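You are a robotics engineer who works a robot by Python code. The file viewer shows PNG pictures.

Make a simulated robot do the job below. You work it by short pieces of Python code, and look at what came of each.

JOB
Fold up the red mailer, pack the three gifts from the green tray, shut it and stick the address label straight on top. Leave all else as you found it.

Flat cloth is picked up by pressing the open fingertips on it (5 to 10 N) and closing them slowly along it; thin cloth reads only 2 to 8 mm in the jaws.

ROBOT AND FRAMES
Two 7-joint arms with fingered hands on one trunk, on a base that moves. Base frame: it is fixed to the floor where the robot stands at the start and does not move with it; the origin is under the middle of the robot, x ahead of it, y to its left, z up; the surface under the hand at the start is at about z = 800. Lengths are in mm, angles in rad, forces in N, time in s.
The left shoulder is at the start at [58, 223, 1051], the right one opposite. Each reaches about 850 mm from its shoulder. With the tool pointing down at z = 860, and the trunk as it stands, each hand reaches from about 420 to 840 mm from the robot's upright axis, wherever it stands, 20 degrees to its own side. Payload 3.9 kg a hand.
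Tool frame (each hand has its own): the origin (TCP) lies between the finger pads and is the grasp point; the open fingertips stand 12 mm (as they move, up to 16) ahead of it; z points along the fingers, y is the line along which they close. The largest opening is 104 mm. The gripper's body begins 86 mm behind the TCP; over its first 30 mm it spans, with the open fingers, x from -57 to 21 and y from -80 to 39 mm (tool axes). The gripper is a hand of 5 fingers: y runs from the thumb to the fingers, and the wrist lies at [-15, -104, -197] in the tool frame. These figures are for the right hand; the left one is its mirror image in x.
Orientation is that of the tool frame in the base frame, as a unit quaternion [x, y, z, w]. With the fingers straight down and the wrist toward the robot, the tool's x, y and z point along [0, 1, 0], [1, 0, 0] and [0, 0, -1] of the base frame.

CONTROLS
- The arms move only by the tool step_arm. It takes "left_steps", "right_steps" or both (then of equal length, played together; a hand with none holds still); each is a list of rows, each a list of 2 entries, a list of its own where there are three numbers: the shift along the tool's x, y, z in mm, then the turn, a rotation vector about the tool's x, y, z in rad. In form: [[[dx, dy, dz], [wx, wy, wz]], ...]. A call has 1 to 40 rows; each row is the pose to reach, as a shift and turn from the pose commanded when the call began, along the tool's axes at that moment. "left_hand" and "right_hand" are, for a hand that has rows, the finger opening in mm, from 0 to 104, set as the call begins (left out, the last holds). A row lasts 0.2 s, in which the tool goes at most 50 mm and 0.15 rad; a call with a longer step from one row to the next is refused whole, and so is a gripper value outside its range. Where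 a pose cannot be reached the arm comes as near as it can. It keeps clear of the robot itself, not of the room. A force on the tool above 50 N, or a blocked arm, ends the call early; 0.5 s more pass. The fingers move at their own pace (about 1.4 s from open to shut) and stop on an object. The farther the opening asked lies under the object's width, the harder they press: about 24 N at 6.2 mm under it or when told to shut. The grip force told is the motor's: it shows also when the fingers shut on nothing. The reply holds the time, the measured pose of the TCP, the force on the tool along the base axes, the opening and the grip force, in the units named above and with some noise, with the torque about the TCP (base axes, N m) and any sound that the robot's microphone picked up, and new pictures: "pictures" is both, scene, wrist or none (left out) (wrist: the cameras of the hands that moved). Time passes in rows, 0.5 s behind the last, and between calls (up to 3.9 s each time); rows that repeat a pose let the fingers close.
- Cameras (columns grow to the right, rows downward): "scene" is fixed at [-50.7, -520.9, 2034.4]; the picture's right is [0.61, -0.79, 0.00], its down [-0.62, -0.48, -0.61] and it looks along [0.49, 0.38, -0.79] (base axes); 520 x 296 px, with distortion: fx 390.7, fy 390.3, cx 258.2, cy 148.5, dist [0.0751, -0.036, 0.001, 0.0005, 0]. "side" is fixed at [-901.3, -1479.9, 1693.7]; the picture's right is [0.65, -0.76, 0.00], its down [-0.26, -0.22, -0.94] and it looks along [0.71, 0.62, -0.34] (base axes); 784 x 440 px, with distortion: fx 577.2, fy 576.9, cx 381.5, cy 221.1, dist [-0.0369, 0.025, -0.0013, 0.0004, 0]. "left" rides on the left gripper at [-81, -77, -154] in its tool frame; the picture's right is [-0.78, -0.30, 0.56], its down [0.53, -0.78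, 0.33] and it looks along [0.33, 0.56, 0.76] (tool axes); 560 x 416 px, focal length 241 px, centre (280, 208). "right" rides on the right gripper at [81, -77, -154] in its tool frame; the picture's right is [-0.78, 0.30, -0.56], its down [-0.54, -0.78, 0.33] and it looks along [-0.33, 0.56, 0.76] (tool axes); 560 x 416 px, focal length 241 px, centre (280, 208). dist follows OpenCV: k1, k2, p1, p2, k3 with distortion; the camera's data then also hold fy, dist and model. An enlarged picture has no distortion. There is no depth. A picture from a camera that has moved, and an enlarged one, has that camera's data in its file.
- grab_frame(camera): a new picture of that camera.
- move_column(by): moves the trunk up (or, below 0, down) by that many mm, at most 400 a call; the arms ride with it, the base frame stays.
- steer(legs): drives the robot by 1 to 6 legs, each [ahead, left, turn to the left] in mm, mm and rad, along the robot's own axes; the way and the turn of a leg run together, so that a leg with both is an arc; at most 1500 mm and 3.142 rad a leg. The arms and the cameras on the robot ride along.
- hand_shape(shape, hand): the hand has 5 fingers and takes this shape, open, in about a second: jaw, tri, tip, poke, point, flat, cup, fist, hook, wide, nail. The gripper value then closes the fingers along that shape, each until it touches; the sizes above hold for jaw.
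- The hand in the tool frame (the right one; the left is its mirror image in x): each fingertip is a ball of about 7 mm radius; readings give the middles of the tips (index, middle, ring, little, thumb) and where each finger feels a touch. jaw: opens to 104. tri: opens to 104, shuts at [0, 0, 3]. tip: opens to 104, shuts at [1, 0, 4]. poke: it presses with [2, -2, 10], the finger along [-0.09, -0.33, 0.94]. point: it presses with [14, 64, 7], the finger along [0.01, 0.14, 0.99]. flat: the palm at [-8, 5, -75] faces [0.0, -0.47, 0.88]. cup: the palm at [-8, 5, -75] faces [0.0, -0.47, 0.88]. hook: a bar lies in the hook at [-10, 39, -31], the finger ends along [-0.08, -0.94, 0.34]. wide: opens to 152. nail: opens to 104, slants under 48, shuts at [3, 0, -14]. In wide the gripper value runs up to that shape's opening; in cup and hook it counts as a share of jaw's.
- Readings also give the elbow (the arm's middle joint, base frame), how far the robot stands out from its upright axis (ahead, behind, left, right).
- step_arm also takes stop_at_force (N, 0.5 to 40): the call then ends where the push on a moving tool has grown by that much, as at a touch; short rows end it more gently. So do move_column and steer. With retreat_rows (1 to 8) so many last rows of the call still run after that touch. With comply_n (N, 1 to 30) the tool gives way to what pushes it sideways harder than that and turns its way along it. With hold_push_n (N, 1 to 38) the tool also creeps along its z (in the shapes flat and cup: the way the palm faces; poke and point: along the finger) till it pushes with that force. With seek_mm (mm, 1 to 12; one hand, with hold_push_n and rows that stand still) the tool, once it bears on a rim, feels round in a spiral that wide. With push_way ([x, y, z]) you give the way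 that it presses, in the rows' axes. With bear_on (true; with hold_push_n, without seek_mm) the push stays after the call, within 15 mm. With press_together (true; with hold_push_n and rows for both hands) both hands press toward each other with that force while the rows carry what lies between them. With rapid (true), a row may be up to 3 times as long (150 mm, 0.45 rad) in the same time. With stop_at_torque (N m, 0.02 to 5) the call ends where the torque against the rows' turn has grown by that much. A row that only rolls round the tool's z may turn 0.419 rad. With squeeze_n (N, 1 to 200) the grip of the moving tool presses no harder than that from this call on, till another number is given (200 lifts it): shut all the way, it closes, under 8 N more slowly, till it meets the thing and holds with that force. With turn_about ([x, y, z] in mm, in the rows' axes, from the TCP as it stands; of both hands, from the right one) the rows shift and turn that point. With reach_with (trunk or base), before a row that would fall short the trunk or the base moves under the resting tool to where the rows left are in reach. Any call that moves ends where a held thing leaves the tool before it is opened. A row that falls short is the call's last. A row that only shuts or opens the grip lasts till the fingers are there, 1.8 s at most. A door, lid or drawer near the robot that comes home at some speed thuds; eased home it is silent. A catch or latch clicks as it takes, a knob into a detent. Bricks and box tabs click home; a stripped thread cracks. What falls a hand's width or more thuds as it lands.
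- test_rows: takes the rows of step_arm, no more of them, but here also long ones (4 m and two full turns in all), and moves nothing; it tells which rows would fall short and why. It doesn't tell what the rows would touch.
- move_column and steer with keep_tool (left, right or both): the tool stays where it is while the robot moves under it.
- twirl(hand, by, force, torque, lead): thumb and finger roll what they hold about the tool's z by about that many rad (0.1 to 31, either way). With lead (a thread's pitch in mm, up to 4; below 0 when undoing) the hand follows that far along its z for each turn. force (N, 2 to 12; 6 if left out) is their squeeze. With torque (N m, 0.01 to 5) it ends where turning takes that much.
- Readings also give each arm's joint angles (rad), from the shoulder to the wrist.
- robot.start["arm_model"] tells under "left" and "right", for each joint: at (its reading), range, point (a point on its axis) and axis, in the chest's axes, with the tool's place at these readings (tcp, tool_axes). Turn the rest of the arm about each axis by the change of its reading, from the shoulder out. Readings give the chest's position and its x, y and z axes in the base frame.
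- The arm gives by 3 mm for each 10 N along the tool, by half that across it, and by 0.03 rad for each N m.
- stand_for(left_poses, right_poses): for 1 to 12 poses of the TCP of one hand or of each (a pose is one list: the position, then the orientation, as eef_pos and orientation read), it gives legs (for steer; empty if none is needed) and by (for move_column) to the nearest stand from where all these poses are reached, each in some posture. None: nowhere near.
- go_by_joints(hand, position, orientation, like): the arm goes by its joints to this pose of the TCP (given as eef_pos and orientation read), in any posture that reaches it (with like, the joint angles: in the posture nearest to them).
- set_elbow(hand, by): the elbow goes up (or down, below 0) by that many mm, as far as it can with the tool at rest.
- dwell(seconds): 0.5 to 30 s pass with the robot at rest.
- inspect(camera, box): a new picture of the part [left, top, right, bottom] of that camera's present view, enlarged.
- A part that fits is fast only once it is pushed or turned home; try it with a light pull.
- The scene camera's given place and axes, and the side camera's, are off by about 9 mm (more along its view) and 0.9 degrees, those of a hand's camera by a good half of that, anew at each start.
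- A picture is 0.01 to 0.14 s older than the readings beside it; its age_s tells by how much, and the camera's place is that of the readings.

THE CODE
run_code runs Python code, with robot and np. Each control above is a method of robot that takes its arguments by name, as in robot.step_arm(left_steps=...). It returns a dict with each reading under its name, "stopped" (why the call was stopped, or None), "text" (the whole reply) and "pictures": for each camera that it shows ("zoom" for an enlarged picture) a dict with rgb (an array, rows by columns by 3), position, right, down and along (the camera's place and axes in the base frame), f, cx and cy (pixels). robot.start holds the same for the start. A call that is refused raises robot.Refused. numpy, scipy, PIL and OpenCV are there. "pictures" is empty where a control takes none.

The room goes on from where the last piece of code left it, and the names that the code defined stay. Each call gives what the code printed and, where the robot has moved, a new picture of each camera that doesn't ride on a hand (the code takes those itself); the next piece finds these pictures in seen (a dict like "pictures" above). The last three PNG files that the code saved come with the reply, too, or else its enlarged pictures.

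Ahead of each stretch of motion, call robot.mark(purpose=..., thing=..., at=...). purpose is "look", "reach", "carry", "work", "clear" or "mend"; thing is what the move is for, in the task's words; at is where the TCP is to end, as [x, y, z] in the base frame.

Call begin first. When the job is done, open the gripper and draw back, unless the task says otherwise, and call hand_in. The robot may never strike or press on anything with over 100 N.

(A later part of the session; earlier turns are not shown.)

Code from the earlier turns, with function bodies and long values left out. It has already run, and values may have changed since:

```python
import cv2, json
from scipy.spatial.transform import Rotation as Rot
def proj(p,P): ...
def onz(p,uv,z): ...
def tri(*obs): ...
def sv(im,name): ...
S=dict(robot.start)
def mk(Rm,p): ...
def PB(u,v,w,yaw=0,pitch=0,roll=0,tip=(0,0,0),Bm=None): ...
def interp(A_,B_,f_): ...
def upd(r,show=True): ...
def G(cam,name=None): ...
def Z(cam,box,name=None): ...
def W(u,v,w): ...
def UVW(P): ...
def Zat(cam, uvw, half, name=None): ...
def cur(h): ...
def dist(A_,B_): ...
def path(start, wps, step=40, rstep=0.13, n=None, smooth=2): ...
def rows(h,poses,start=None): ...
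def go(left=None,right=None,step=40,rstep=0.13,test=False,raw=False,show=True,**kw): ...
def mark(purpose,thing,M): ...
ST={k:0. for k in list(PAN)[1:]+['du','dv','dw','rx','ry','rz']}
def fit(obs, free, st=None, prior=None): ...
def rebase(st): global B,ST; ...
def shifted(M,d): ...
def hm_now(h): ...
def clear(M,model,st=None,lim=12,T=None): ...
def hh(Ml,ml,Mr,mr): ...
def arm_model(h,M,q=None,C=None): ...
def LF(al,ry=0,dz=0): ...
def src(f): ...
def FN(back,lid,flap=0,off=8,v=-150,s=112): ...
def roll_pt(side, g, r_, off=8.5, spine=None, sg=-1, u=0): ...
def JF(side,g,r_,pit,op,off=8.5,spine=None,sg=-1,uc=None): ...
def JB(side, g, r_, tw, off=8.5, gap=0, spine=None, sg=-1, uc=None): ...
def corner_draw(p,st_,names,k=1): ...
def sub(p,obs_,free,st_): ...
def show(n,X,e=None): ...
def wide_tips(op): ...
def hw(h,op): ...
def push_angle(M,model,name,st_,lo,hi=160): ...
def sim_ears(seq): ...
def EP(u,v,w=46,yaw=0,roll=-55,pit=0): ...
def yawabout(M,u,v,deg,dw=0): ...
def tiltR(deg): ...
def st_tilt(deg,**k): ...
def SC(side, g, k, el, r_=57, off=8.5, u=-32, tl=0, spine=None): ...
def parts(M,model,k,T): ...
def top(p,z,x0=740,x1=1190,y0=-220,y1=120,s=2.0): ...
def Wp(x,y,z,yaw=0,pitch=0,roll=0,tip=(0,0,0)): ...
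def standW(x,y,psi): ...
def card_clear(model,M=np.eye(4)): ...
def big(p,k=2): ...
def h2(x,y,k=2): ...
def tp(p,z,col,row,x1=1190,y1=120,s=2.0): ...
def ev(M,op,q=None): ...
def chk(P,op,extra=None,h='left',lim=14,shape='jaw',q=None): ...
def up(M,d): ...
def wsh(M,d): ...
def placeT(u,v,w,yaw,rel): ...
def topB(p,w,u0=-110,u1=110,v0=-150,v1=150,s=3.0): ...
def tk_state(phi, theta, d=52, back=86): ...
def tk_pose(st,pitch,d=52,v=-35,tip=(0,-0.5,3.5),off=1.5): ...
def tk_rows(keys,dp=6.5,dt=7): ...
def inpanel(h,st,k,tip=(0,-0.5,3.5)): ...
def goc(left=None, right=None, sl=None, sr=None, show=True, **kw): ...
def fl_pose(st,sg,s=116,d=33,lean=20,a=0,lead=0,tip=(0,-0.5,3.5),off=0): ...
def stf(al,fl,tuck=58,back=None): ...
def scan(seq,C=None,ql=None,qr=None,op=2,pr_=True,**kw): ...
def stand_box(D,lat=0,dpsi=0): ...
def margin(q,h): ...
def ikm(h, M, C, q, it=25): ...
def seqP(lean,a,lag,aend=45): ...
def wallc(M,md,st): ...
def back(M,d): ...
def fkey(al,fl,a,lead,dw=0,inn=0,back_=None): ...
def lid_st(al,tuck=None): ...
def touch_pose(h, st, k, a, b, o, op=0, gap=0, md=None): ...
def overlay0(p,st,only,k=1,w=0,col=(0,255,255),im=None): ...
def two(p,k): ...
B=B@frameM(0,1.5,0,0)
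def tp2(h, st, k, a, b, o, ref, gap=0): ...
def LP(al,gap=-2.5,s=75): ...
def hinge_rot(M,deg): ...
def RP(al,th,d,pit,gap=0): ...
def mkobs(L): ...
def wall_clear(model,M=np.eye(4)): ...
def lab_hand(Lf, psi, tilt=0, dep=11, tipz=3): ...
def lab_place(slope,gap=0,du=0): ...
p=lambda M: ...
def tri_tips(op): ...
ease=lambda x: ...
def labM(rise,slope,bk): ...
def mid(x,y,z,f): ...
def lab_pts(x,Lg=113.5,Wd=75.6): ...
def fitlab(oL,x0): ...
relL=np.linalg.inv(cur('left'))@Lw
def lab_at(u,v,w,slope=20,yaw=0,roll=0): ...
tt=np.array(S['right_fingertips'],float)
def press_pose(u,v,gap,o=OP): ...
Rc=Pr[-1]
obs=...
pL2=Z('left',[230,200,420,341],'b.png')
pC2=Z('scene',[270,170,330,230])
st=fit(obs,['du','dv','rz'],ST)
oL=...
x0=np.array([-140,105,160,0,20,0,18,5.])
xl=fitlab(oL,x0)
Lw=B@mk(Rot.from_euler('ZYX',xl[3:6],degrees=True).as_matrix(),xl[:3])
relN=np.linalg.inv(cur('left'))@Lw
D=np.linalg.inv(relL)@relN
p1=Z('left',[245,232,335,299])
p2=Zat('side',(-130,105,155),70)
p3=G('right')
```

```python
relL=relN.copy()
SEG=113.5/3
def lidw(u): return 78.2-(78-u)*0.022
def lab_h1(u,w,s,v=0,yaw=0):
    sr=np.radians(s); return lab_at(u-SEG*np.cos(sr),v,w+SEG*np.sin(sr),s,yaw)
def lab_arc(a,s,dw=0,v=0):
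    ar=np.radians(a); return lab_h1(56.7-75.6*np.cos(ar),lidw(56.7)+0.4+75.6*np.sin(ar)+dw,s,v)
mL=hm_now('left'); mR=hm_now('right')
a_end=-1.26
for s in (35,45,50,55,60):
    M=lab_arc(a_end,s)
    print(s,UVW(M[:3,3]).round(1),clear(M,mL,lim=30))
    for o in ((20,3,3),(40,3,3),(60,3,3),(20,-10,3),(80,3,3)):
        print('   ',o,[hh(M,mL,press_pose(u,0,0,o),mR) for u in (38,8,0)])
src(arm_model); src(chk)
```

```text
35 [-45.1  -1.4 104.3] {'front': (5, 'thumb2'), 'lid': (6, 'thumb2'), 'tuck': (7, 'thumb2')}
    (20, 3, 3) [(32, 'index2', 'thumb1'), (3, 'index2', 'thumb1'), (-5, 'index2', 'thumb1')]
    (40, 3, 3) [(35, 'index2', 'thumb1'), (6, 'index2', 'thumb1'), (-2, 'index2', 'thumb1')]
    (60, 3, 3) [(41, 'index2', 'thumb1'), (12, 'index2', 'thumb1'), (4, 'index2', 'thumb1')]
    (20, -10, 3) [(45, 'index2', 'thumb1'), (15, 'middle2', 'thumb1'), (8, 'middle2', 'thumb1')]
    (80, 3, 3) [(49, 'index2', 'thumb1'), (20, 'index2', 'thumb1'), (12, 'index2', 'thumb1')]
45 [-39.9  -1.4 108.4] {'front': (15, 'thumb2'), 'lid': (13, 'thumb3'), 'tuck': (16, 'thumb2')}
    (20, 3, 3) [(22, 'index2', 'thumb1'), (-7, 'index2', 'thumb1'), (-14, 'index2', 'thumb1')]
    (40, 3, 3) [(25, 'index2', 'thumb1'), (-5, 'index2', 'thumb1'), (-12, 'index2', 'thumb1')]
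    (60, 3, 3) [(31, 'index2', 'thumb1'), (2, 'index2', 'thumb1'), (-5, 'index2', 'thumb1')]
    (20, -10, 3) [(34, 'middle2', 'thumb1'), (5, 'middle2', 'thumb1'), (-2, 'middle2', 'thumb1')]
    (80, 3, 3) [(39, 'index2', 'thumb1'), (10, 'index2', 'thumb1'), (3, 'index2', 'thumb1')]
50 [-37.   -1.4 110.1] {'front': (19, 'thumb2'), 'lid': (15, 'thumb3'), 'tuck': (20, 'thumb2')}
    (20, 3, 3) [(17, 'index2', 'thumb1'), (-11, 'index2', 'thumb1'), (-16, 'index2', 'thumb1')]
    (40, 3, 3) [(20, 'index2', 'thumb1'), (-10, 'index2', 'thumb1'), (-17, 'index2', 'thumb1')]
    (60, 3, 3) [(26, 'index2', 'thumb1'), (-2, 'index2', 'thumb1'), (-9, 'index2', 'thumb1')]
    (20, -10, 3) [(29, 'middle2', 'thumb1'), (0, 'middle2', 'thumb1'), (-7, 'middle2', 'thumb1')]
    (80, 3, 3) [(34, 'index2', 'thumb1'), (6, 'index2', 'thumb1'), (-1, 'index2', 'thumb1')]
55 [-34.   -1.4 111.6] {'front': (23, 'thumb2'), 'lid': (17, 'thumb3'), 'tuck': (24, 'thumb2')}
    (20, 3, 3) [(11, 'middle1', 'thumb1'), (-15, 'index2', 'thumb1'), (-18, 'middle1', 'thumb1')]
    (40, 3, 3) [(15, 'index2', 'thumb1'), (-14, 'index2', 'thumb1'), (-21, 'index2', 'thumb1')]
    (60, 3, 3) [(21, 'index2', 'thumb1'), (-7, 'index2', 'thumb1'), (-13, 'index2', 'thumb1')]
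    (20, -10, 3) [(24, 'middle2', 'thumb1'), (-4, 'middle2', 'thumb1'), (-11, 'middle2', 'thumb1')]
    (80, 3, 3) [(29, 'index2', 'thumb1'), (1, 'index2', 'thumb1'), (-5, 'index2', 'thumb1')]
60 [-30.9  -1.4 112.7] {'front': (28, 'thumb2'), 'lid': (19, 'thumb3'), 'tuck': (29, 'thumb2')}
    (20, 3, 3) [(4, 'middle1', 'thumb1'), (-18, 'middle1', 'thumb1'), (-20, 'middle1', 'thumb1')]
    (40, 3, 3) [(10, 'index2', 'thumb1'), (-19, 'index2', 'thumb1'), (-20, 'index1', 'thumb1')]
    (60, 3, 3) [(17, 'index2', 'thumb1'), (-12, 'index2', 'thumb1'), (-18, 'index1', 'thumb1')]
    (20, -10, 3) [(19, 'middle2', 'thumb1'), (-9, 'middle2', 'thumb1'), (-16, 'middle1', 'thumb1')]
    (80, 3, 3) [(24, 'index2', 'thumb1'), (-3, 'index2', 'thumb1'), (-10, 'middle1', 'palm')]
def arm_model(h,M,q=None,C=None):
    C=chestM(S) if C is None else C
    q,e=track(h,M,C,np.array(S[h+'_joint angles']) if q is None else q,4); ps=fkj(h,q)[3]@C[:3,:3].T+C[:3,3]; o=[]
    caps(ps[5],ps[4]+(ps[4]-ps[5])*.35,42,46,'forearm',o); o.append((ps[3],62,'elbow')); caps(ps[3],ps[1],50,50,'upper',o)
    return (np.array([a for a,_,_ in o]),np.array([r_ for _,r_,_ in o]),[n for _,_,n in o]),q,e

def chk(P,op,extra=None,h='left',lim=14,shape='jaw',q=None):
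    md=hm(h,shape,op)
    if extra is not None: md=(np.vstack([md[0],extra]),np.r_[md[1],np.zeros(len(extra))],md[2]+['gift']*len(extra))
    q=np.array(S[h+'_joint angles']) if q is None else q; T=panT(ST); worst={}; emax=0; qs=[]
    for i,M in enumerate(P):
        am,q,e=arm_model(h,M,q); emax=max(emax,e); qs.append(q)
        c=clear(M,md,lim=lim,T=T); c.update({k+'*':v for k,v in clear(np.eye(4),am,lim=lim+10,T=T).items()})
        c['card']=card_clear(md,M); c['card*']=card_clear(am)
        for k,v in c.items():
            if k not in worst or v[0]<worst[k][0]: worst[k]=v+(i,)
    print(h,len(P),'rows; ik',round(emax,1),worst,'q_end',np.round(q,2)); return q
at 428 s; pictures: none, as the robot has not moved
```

```python
ML=lab_arc(a_end,45)
def press2(u,v,gap,o):
    # index tip over (u,v)
    M=PB(0,0,0,*o); Rm=M[:3,:3]; t=tt[:3]@Rm.T
    d=(t-t[0])@B[:3,:3]; h=d[:,2]-0.022*d[:,0]
    M[:3,3]=W(u,v,lidw(u)+gap+6.8-h.min())-t[0]; return M,np.c_[d[:,0]+u,d[:,1]+v,h-h.min()].round(1)
for o in ((60,-10,0),(70,0,0),(80,0,0),(90,0,0),(70,-10,0),(80,-5,0),(70,-10,3),(60,-15,0),(50,-15,0),(40,-15,3),(30,-20,3)):
    M,t=press2(9,0,0,o); am,q,e=arm_model('right',M)
    amL,qL,eL=arm_model('left',ML)
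    print(o,hh(ML,mL,M,mR),hh(ML,mL,np.eye(4),am),t.tolist(),np.round(q,2).tolist(),round(e,1))
print(np.round(qL,2),eL)
print([ (j['range']) for j in robot.start['arm_model']['right']['joints']] if 'joints' in robot.start['arm_model']['right'] else robot.start['arm_model']['right'])
```

```text
(60, -10, 0) (15, 'index2', 'thumb1') (94, 'index1', 'forearm') [[9.0, 0.0, 0.7], [25.9, -5.8, 0.0], [40.6, -13.5, 3.3]] [1.79, 0.06, -1.54, 0.69, 1.81, -1.23, -0.51] 0.1
(70, 0, 0) (14, 'index2', 'thumb1') (100, 'index1', 'forearm') [[9.0, 0.0, 0.1], [26.6, -2.8, 0.0], [42.2, -8.5, 3.4]] [1.73, 0.16, -1.44, 0.77, 1.89, -1.17, -0.74] 0.2
(80, 0, 0) (17, 'index2', 'thumb1') (93, 'cam', 'forearm') [[9.0, 0.0, 0.1], [26.8, 0.3, 0.0], [43.2, -2.6, 3.3]] [1.73, 0.05, -1.39, 0.55, 1.95, -1.3, -1.02] 0.0
(90, 0, 0) (20, 'index2', 'thumb1') (64, 'wrist', 'elbow') [[9.0, 0.0, 0.1], [26.5, 3.4, 0.0], [43.1, 3.4, 3.3]] [1.75, -0.1, -1.36, 0.21, 1.99, -1.47, -1.33] 13.6
(70, -10, 0) (16, 'index2', 'thumb1') (93, 'wrist', 'elbow') [[9.0, 0.0, 0.7], [26.6, -2.8, 0.0], [42.4, -7.9, 3.3]] [1.78, -0.0, -1.49, 0.54, 1.86, -1.31, -0.77] 0.3
(80, -5, 0) (17, 'index2', 'thumb1') (84, 'wrist', 'elbow') [[9.0, 0.0, 0.4], [26.8, 0.3, 0.0], [43.2, -2.2, 3.3]] [1.76, -0.02, -1.42, 0.44, 1.92, -1.36, -1.03] 0.1
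(70, -10, 3) (19, 'index2', 'thumb1') (73, 'wrist', 'elbow') [[9.0, 0.0, 1.6], [26.6, -2.8, 0.0], [42.5, -7.9, 2.4]] [1.78, -0.09, -1.47, 0.34, 1.89, -1.38, -0.86] 0.2
(60, -15, 0) (18, 'index2', 'thumb1') (88, 'wrist', 'elbow') [[9.0, 0.0, 1.0], [25.8, -5.8, 0.0], [40.7, -13.3, 3.2]] [1.81, -0.04, -1.56, 0.51, 1.8, -1.32, -0.57] 0.2
(50, -15, 0) (17, 'index2', 'thumb1') (91, 'index1', 'forearm') [[9.0, 0.0, 0.9], [24.6, -8.7, 0.0], [37.9, -18.6, 3.3]] [1.82, 0.01, -1.59, 0.63, 1.76, -1.27, -0.32] 0.1
(40, -15, 3) (17, 'index2', 'thumb1') (93, 'index1', 'forearm') [[9.0, 0.0, 1.8], [22.8, -11.2, 0.0], [34.3, -23.4, 2.4]] [1.82, 0.03, -1.6, 0.67, 1.74, -1.25, -0.13] 0.1
(30, -20, 3) (20, 'index2', 'thumb1') (90, 'wrist', 'elbow') [[9.0, 0.0, 2.1], [20.6, -13.4, 0.0], [30.0, -27.3, 2.4]] [1.83, -0.06, -1.63, 0.52, 1.73, -1.33, -0.0] 0.2
[ 1.02  0.09 -1.18  1.72  2.37  1.61 -2.02] 0.01301707908155312
{'at': [1.6907, 0.58661, -0.9156, 1.9162, -2.05792, 1.93574, -2.09492], 'range': [[-1.15192, 2.96706], [-0.40143, 2.56563], [-2.56563, 2.56563], [0.03491, 2.51327], [-2.86234, 2.86234], [-2.00713, 2.00713], [-3.00197, 3.00197]], 'point': [[37.8, -154.1, 0.3], [37.8, -223.6, 0.2], [119.0, -278.0, 10.2], [315.8, -391.8, 46.5], [339.6, -319.5, 109.5], [352.0, -153.2, 229.9], [392.1, -153.2, 192.2]], 'axis': [[0.0001, -1.0, -0.0005], [0.1217, 0.0005, -0.9926], [0.8267, -0.5536, 0.1011], [-0.4312, -0.5079, 0.7457], [0.0603, 0.8085, 0.5855], [-0.5936, 0.5006, -0.6301], [0.7281, 0.0007, -0.6855]], 'slides': [False, False, False, False, False, False, False], 'tcp': [488.3, -138.1, 53.2], 'tool_axes': [[-0.0003, 1.0, 0.0006], [0.9856, 0.0002, 0.169], [0.169, 0.0007, -0.9856]]}
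at 428 s; pictures: none, as the robot has not moved
```

```python
OP2=(60,-8,0)
Rw=press2(50,-8,50,OP2)[0]
Lh=lab_arc(39.5,23.7,dw=10)
c=cur('left')
wl=[shifted(c,(8,-10,6)),shifted(Lh,(-25,25,6)),Lh]
wr=[shifted(cur('right'),(0,0,14)),interp(shifted(cur('right'),(0,0,45)),Rw,0.45),Rw]
N=9
PL=path(c,wl,n=N); PR=path(cur('right'),wr,n=N)
def labcloud(M,d=(14.4,2.8)):
    Lm=M@relL; x=np.r_[UVW(Lm[:3,3]),Rot.from_matrix(B[:3,:3].T@Lm[:3,:3]).as_euler('ZYX',degrees=True),d]; o=lab_pts(x); P=[]
    for i in range(3):
        for a in np.linspace(0,1,5):
            for b in np.linspace(0,1,9):
                P.append((o['L%d'%i]*(1-a)+o['L%d'%(i+1)]*a)*b+(o['R%d'%i]*(1-a)+o['R%d'%(i+1)]*a)*(1-b))
    return (np.array(P),np.zeros(len(P)),['label']*len(P))
pa,pb=c,cur('right')
for a,b in zip(PL,PR):
    lc=labcloud(a)
    print(np.round(dist(pa,a),2),np.round(dist(pb,b),2),hh(a,mL,b,mR),hh(np.eye(4),lc,b,mR),clear(np.eye(4),lc,lim=20)); pa,pb=a,b
go(left=PL,right=PR,raw=True,test=True); None
```

```text
[10.74  0.  ] [1.518e+01 1.000e-02] (70, 'index2', 'cam') (95, 'label', 'index3') {}
[17.53  0.  ] [9.86 0.09] (67, 'index2', 'cam') (79, 'label', 'index3') {}
[17.89  0.  ] [9.86 0.09] (66, 'index1', 'cam') (65, 'label', 'index3') {}
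[17.89  0.  ] [9.86 0.09] (69, 'index1', 'cam') (55, 'label', 'index3') {}
[17.89  0.  ] [4.26 0.09] (70, 'index1', 'cam') (46, 'label', 'index3') {'lid': (19, 'label')}
[17.89  0.  ] [1.76 0.09] (70, 'index1', 'cam') (39, 'label', 'index3') {'lid': (18, 'label')}
[17.87  0.  ] [1.76 0.09] (71, 'middle1', 'cam') (33, 'label', 'index3') {'lid': (16, 'label')}
[17.89  0.  ] [1.76 0.09] (62, 'index3', 'thumb1') (28, 'label', 'index3') {'lid': (12, 'label')}
[10.74  0.  ] [1.05 0.06] (56, 'index3', 'thumb1') (24, 'label', 'index3') {'lid': (10, 'label')}
test: right hand would fall short: row 9 (row 9: the arm is stretched; short by 3.0 mm and 0.105 rad; the last pose is in reach with the trunk moved by -100.0 mm; with reach_with the robot looks for a place from which the rows are in reach)
left fingertips at the last pose, as now bent (base frame): [[560.0, -281.0, 969.0], [561.0, -264.0, 970.0], [500.0, -242.0, 965.0], [495.0, -230.0, 966.0], [553.0, -270.0, 944.0]]
right fingertips at the last pose, as now bent (base frame): [[628.0, -306.0, 931.0], [643.0, -318.0, 932.0], [653.0, -328.0, 934.0], [666.0, -339.0, 945.0], [641.0, -306.0, 935.0]]
at 428 s; pictures: scene, side
```

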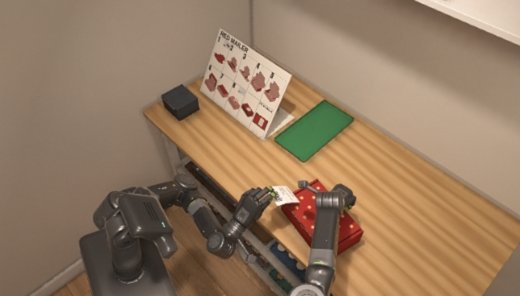

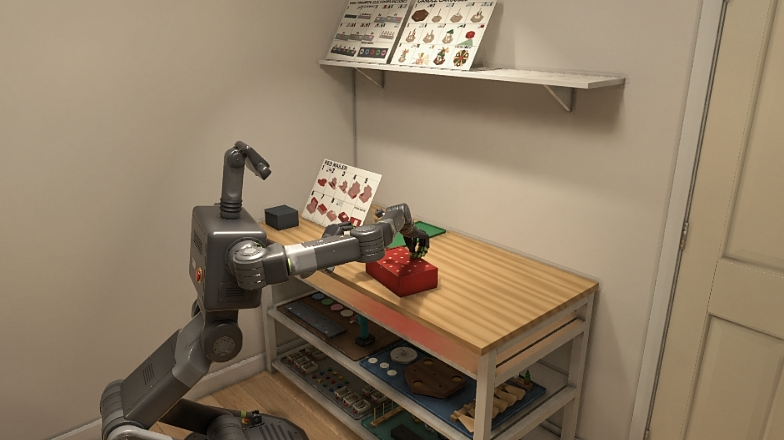

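```python
Rw=press2(45,-8,48,(48,0,0))[0]
wr=[shifted(cur('right'),(0,0,14)),interp(shifted(cur('right'),(0,0,45)),Rw,0.4),Rw]
N=7
PL=path(c,wl,n=N); PR=path(cur('right'),wr,n=N)
t1=robot.test_rows(left_steps=rows('left',PL),right_steps=rows('right',PR))['text']; print(t1.split('\n')[0])
print([ (hh(a,mL,b,mR)[0],hh(np.eye(4),labcloud(a),b,mR)[0]) for a,b in zip(PL,PR)])
print(dist(Rc,cur('right')))
if 'short' not in t1.split('\n')[0]:
    mark('mend','address label',Lh)
    r=goc(left=PL,right=PR,sl=cur('left'),sr=Rc)
    Lc=Lh; Rc=Rw
    pL2=Z('left',[230,200,420,341],'a.png'); pC2=Z('scene',[280,180,370,252]); sv(big(pC2,2),'b.png'); pR=G('right'); sv(big(pR,2),'c.png')
```

```text
every row is in reach
[(66, 92), (62, 71), (63, 55), (60, 42), (58, 32), (54, 24), (44, 19)]
(np.float64(4.080025955118621), np.float64(0.006740236215265648))
t 430.8 stopped: None
  l uvw [-32.3  -0.7 157.7] F [-0.1 -0.  -0.3] w 12.9 g 0.1 q [1.06, 0.12, -1.29, 1.64, 2.05, 1.57, -1.82]
  r uvw [ 48.7 -13.5 134.6] F [0.8 0.1 0.1] w 0.0 g 24.0 q [1.83, 0.15, -1.46, 0.78, 1.72, -1.1, -0.3]
  > left_touch: [-, -, -, -, [0.2, -8.2, 3.6]]
  > left joints allow a turn about the tool's z of: [1.222, -1.222]
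  > right joints allow a turn about the tool's z of: [1.745, -0.349]
  > stops so far: 1, the hardest at 50 N
at 431 s; pictures: scene, side, a.png, b.png, c.png
```

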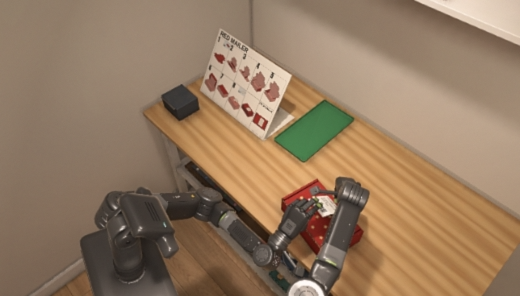

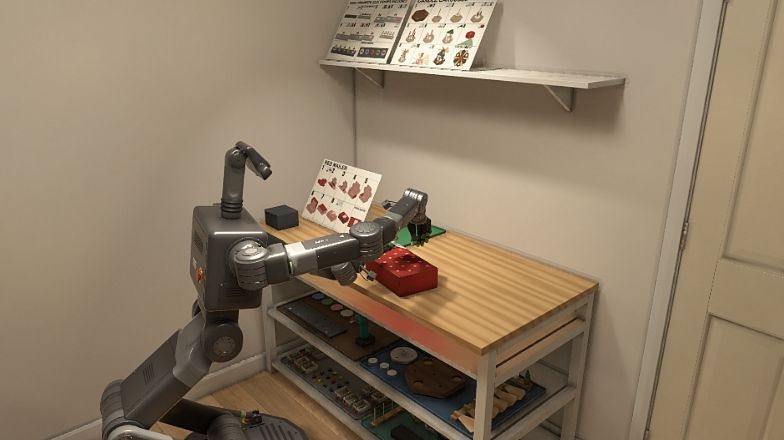

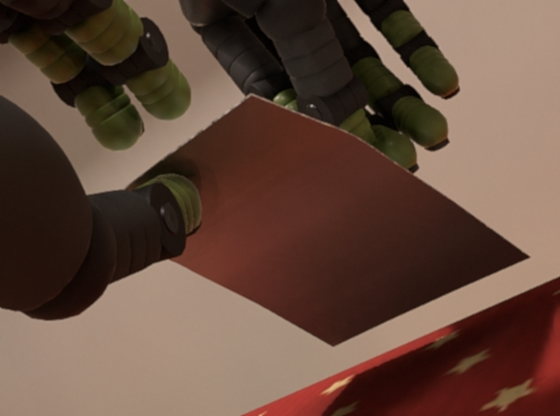

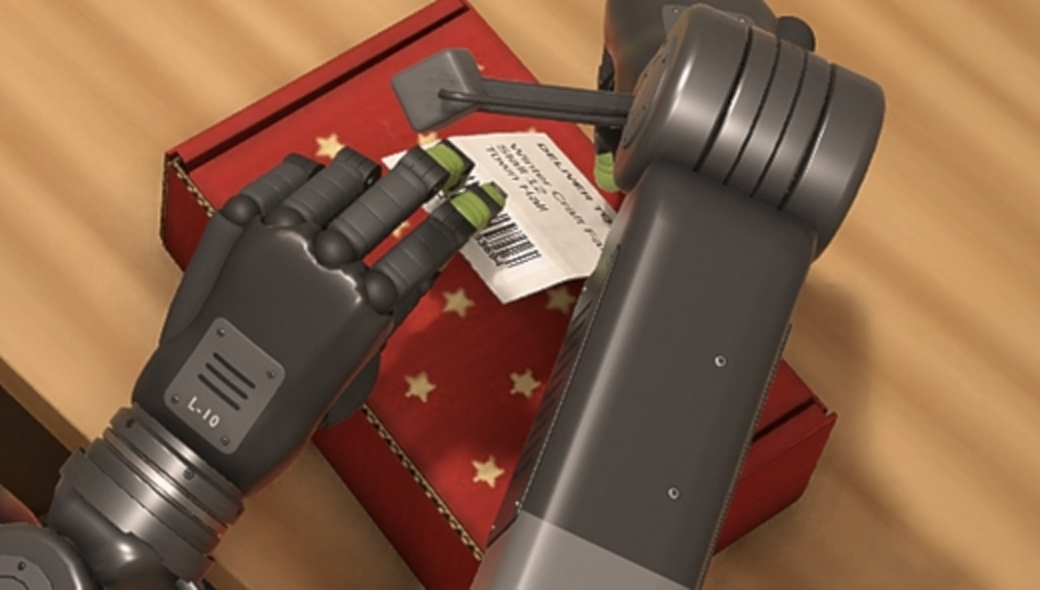

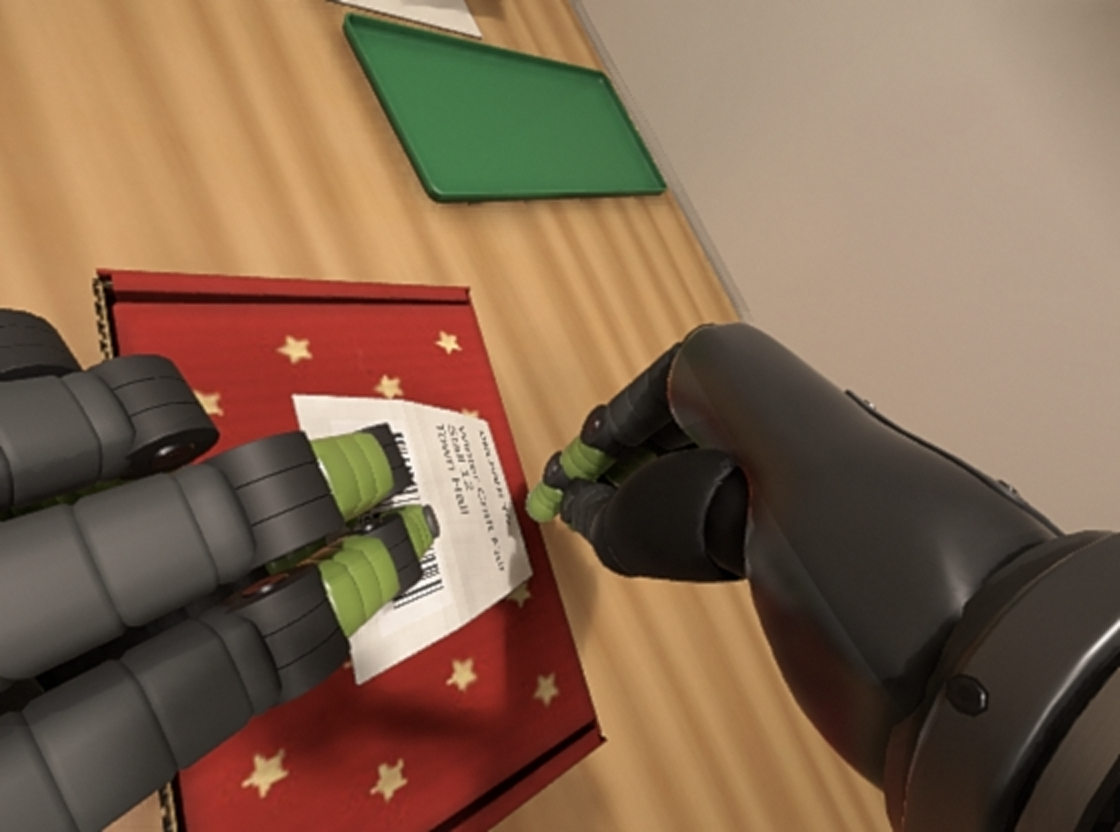

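```python
oL=[(pL2,(250,94),'R0'),(pL2,(353,136),'R1'),(pL2,(529,257),'R3'),(pL2,(334,346),'L3'),
    (pC2,h2(504,303),'R0'),(pC2,h2(383,161),'L0'),(pC2,h2(575,124),'L3'),
    (pR,h2(293,395),'L0'),(pR,h2(358,683),'R0'),(pR,h2(532,573),'R3'),(pR,h2(487,421),'L3')]
oL=[o for o in oL if not (o[0] is pC2 and o[2]=='L3')]
xl=fitlab(oL,np.array([-36,0,150,0,24,0,15,3.]))
obs=[(pR,h2(469,288),'sideL',(77.8,197.5,0)),(pR,h2(97,269),'sideL',(-77.8,197.5,0)),(pR,h2(606,739),'sideR',(77.8,-197.5,0)),
     (pC2,h2(836,414),'sideR',(77.8,-197.5,0)),(pC2,h2(163,154),'sideL',(-77.8,197.5,0))]
st=fit(obs,['du','dv','rz'],ST)
p1=Z('right',[150,225,240,292]); sv(big(p1,2),'a.png')
```

```text
[-3.610e+01 -0.000e+00  1.493e+02  1.000e+00  2.600e+01  4.000e-01
  1.240e+01  1.000e-01] res [ 0.8 -1.   1.  -0.   0.4 -1.3  0.1 -1.3 -0.6  0.9 -0.6  0.4  0.5 -0.2
  0.1 -2.2 -1.3 -0.7 -1.3  0.3 -0.1 -0.1]
{'L0': [-36.6, 37.8, 149.5], 'R0': [-35.5, -37.8, 149.1], 'L1': [-2.6, 38.3, 133.0], 'R1': [-1.5, -37.3, 132.5], 'L2': [27.1, 38.9, 109.5], 'R2': [28.1, -36.7, 109.0], 'L3': [56.7, 39.4, 85.9], 'R3': [57.7, -36.2, 85.5]}
{'du': -0.8, 'dv': -0.4, 'rz': 0.3} res [ 0.3 -1.2 -1.2 -0.9  0.9  0.5  0.6  0.7  0.9 -0.5]
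at 431 s; pictures: a.png
```

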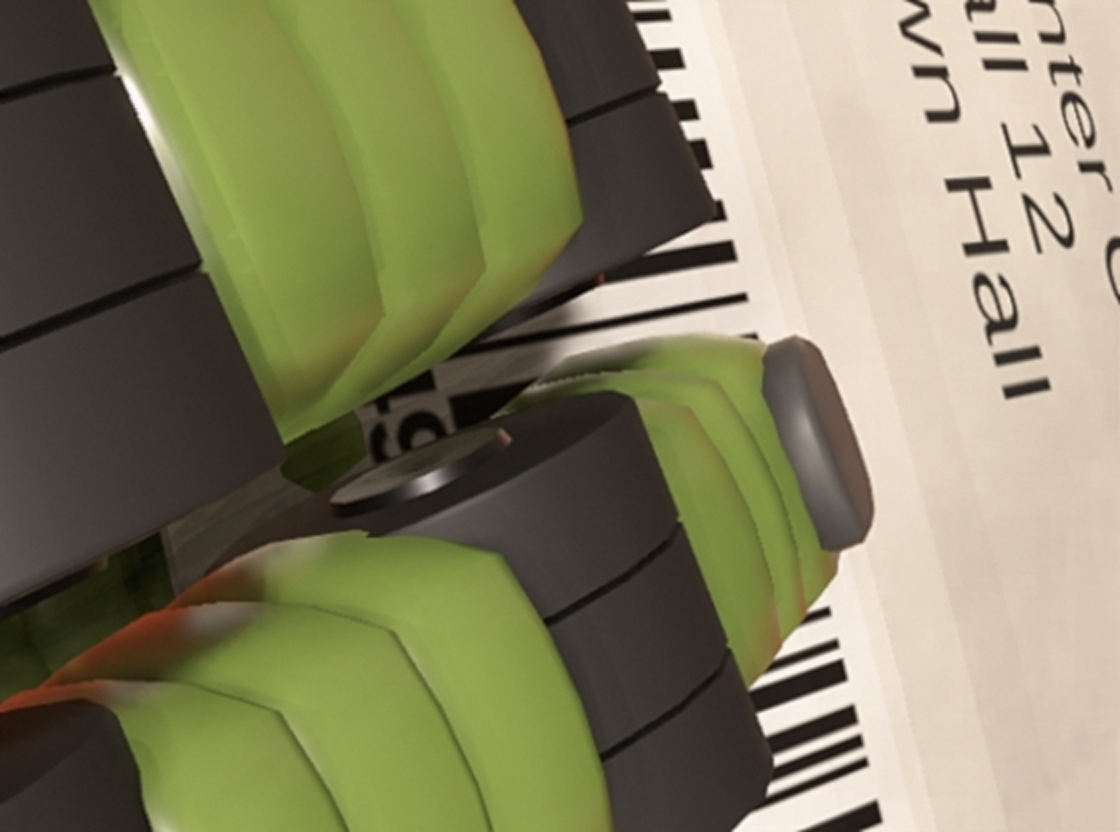

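```python
im=np.asarray(p1['rgb']).astype(float)[150:330,40:290]
im=255*(im/255*2.2).clip(0,1)**0.8
sv(cv2.resize(im.astype(np.uint8),None,fx=4,fy=4,interpolation=cv2.INTER_CUBIC),'a.png')
Ml=cur('left'); th=(Ml@np.r_[S['left_fingertips'][4],1])[:3]
print(proj(p1,th), UVW(th).round(1))
Lw=B@mk(Rot.from_euler('ZYX',xl[3:6],degrees=True).as_matrix(),xl[:3]); print((np.linalg.inv(Lw)@np.r_[th,1]).round(1))
```

```text
[101.65816133 241.08799552] [-3.260e+01 -1.000e-01  1.418e+02]
[ 6.4 -0.2 -5.2  1. ]
at 431 s; pictures: a.png
```

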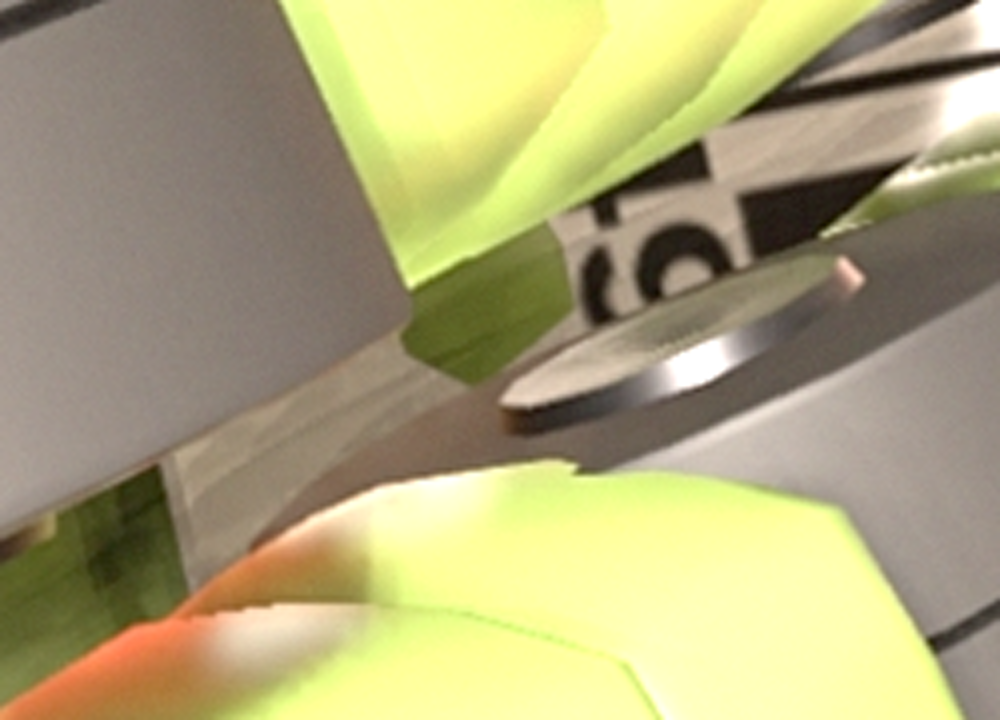

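```python
rebase(st)
relL=np.linalg.inv(cur('left'))@Lw
print(dist(Lc,cur('left')), UVW(Lc[:3,3]).round(1))
PL=[lab_arc(38.5,26,dw=3),lab_arc(37,27.5),lab_arc(31,31),lab_arc(24,34.5),lab_arc(17,38),lab_arc(10,41),lab_arc(4,43.5),lab_arc(0.3,44.7),lab_arc(a_end+0.4,45),lab_arc(a_end+0.4,45)]
Rp=press2(9,0,10,OP2)[0]
PR=[Rc,Rc]+path(Rc,[interp(Rc,shifted(Rp,(8,0,12)),0.6),Rp],n=8)
mL=hm_now('left'); mR=hm_now('right')
def lab_chain(M):
    Lm=M@relL; e=Rot.from_matrix(B[:3,:3].T@Lm[:3,:3]).as_euler('ZYX',degrees=True); H=UVW((Lm@[SEG,0,0,1])[:3])
    a=np.degrees(np.arcsin(min(1,(H[2]-78.1)/75.6))); return labcloud(M,(min(a-e[1],13),0))
for a,b in zip(PL,PR): print(UVW(a[:3,3]).round(1),UVW(b[:3,3]).round(1),hh(a,mL,b,mR),hh(np.eye(4),lab_chain(a),b,mR),clear(a,mL,lim=20))
t1=robot.test_rows(left_steps=rows('left',PL,Lc),right_steps=rows('right',PR,Rc))['text']; print(t1.split('\n')[0])
```

```text
B [ 583.1 -281.1  800.6] -18.94
(np.float64(1.0684788190492909), np.float64(0.007329737030758218)) [-32.   -0.8 158.3]
[-32.8  -0.6 153.2] [ 50.4 -12.7 135.6] (46, 'index3', 'thumb1') (27, 'label', 'index3') {}
[-33.3  -0.6 149.4] [ 50.4 -12.7 135.6] (47, 'index3', 'thumb1') (30, 'label', 'index3') {}
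[-36.1  -0.6 144.6] [ 48.1 -11.9 133.4] (47, 'index2', 'thumb1') (31, 'label', 'index3') {}
[-38.6  -0.6 138. ] [ 44.3 -10.6 129.8] (45, 'index2', 'thumb1') (31, 'label', 'index3') {}
[-40.   -0.6 131. ] [ 40.4  -9.3 126.1] (43, 'index2', 'thumb1') (30, 'label', 'index3') {}
[-40.5  -0.6 123.2] [ 36.6  -8.  122.5] (41, 'index2', 'thumb1') (30, 'label', 'index3') {}
[-40.1  -0.6 116.3] [ 32.   -6.7 117.7] (37, 'index2', 'thumb1') (28, 'label', 'index3') {'front': (19, 'thumb2'), 'lid': (18, 'thumb3')}
[-39.6  -0.6 111.9] [ 25.4  -5.5 109.9] (29, 'index2', 'thumb1') (21, 'label', 'middle3') {'front': (16, 'thumb2'), 'lid': (14, 'thumb3'), 'tuck': (17, 'thumb2')}
[-39.4  -0.6 110.5] [ 18.8  -4.2 102.1] (21, 'index2', 'thumb1') (14, 'label', 'middle3') {'front': (15, 'thumb2'), 'lid': (12, 'thumb3'), 'tuck': (16, 'thumb2')}
[-39.4  -0.6 110.5] [14.8 -3.4 97.4] (16, 'index2', 'thumb1') (9, 'label', 'middle3') {'front': (15, 'thumb2'), 'lid': (12, 'thumb3'), 'tuck': (16, 'thumb2')}
every row is in reach
at 431 s; pictures: scene, side
```

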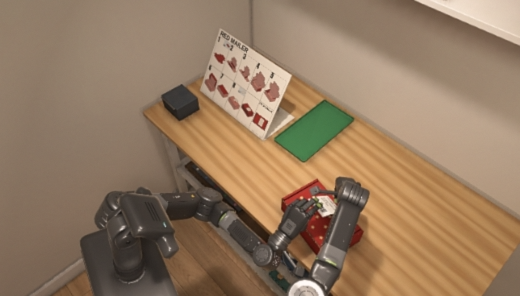

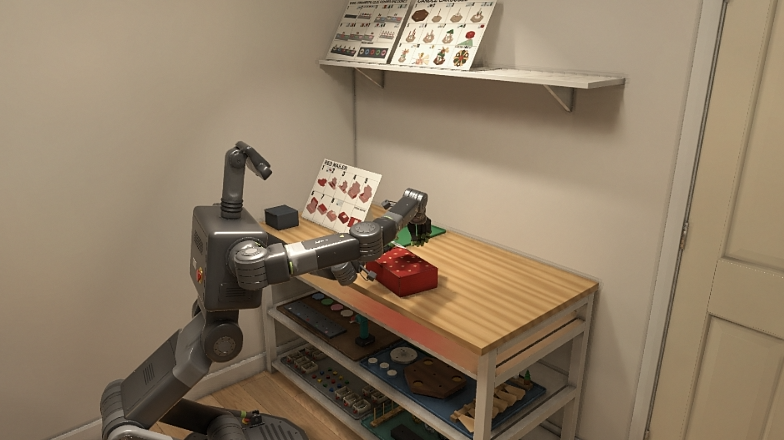

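```python
mark('carry','address label',PL[-1])
r=goc(left=PL,right=PR,sl=Lc,sr=Rc); Lc=PL[-1]; Rc=PR[-1]
pL2=Z('left',[230,170,440,326]); sv(big(pL2,2),'a.png'); pS=Z('side',[362,232,452,298],'b.png'); pR=Z('right',[60,130,330,400]); sv(big(pR,2),'c.png')
```

```text
t 433.4 stopped: None
  l uvw [-39.   -0.7 108.8] F [-1.   1.   0.6] w 12.8 g 0.1 q [1.01, 0.1, -1.19, 1.73, 2.33, 1.61, -2.02]
  r uvw [14.8 -3.7 95.7] F [-0.7  0.4 -0.1] w 0.0 g 23.7 q [1.8, 0.12, -1.51, 0.8, 1.79, -1.2, -0.47]
  > left_touch: [-, -, -, -, [-0.3, -7.3, 3.3]]
  > left joints allow a turn about the tool's z of: [0.698, -1.047]
  > right joints allow a turn about the tool's z of: [1.92, -0.175]
  > stops so far: 1, the hardest at 50 N
at 433 s; pictures: scene, side, a.png, b.png, c.png
```

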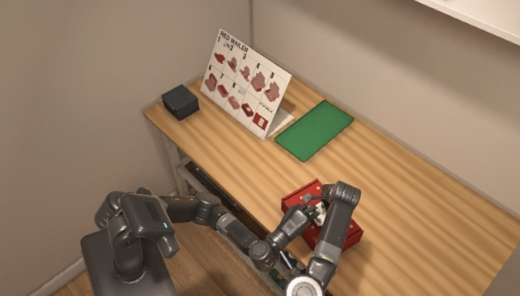

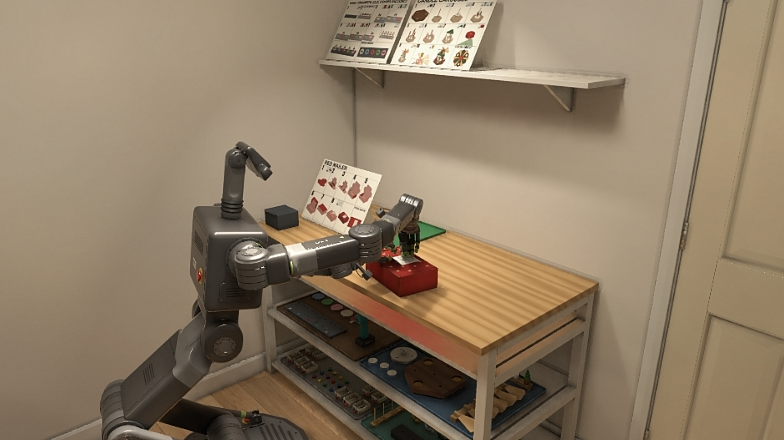

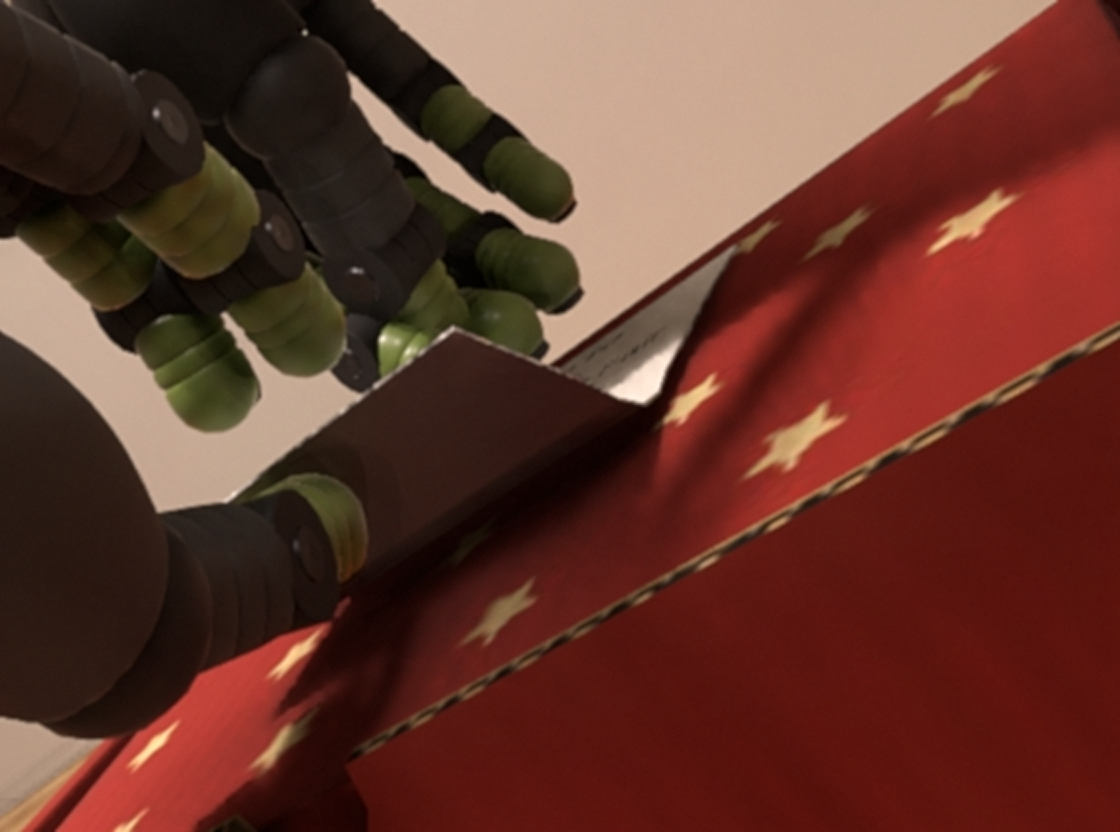

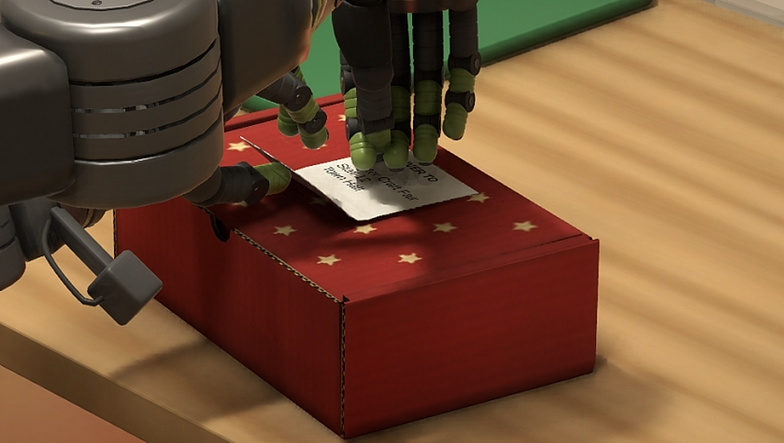

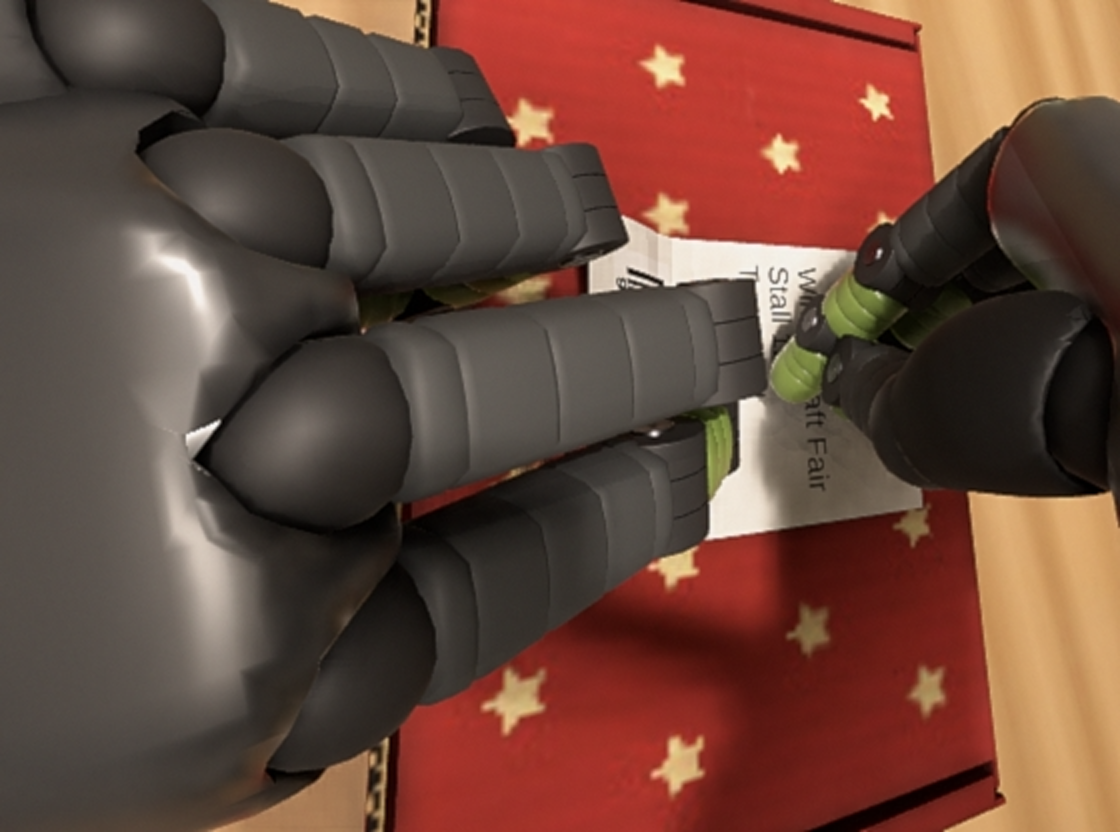

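```python
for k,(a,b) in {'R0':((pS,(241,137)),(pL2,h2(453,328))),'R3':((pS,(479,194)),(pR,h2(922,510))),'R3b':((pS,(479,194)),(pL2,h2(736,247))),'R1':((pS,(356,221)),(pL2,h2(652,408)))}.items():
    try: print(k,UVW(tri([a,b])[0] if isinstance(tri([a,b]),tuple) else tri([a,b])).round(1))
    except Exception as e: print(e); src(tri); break
z0=B[2,3]
for n,p,uv in (('R3',pR,h2(922,510)),('Redge',pR,h2(712,539)),('Ledge',pR,h2(690,239)),('Ledge',pR,h2(850,250)),('R3 side',pS,(479,194))):
    print(n,UVW(onz(p,uv,z0+77.5)).round(1))
obs=[(pR,h2(920,25),'sideL',(77.8,197.5,0)),(pR,h2(1003,799),'sideR',(77.8,-197.5,0)),(pS,(599,239),'sideR',(77.8,-197.5,0)),(pS,(343,303),'sideR',(-77.8,-197.5,0))]
st=fit(obs,['du','dv','rz'],ST)
```

```text
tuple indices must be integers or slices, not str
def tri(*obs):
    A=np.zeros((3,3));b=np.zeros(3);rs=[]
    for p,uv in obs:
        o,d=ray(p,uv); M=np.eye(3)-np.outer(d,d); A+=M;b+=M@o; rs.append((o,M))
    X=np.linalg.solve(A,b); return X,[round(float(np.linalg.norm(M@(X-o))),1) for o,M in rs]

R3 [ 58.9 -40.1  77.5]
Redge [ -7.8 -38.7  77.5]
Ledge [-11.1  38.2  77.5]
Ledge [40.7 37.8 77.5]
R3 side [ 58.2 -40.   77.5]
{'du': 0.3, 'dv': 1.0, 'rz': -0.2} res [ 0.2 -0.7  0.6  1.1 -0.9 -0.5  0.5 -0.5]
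at 433 s; pictures: none, as the robot has not moved
```

```python
PR=[press2(9,0,g,OP2)[0] for g in (4.5,0.5,-2.5,-5,-7,-8,-8,-8,-8,-8)]
mark('work','address label',PR[-1])
r=goc(right=PR,sr=Rc); Rc=PR[-1]
print(S['right_fingertips'],S['right_touch'])
pL2=Z('left',[230,170,440,326]); sv(big(pL2,2),'a.png'); pS=Z('side',[362,232,452,298],'b.png')
```

```text
t 435.5 stopped: None
  l uvw [-39.4  -1.2 108.9] F [ 0.9 -0.7 -0.3] w 12.1 g 0.1 q [1.01, 0.1, -1.19, 1.73, 2.33, 1.61, -2.02]
  r uvw [15.  -3.  85.8] F [ 0.5 -1.2 12.7] w 0.0 g 24.1 q [1.78, 0.12, -1.51, 0.78, 1.78, -1.19, -0.48]
  > left_touch: [-, -, -, -, [-1.5, -7.7, 5.4]]
  > right joints allow a turn about the tool's z of: [1.92, -0.175]
  > stops so far: 1, the hardest at 50 N
[[5.6, -0.5, 1.9], [-11.6, 2.6, 1.9], [-27.4, 3.9, -0.7], [-42.5, 4.8, -12.1], [-1.5, 9.4, -1.5]] [None, None, None, None, [2.7, -18.5, 12.6]]
at 436 s; pictures: scene, side, a.png, b.png
```

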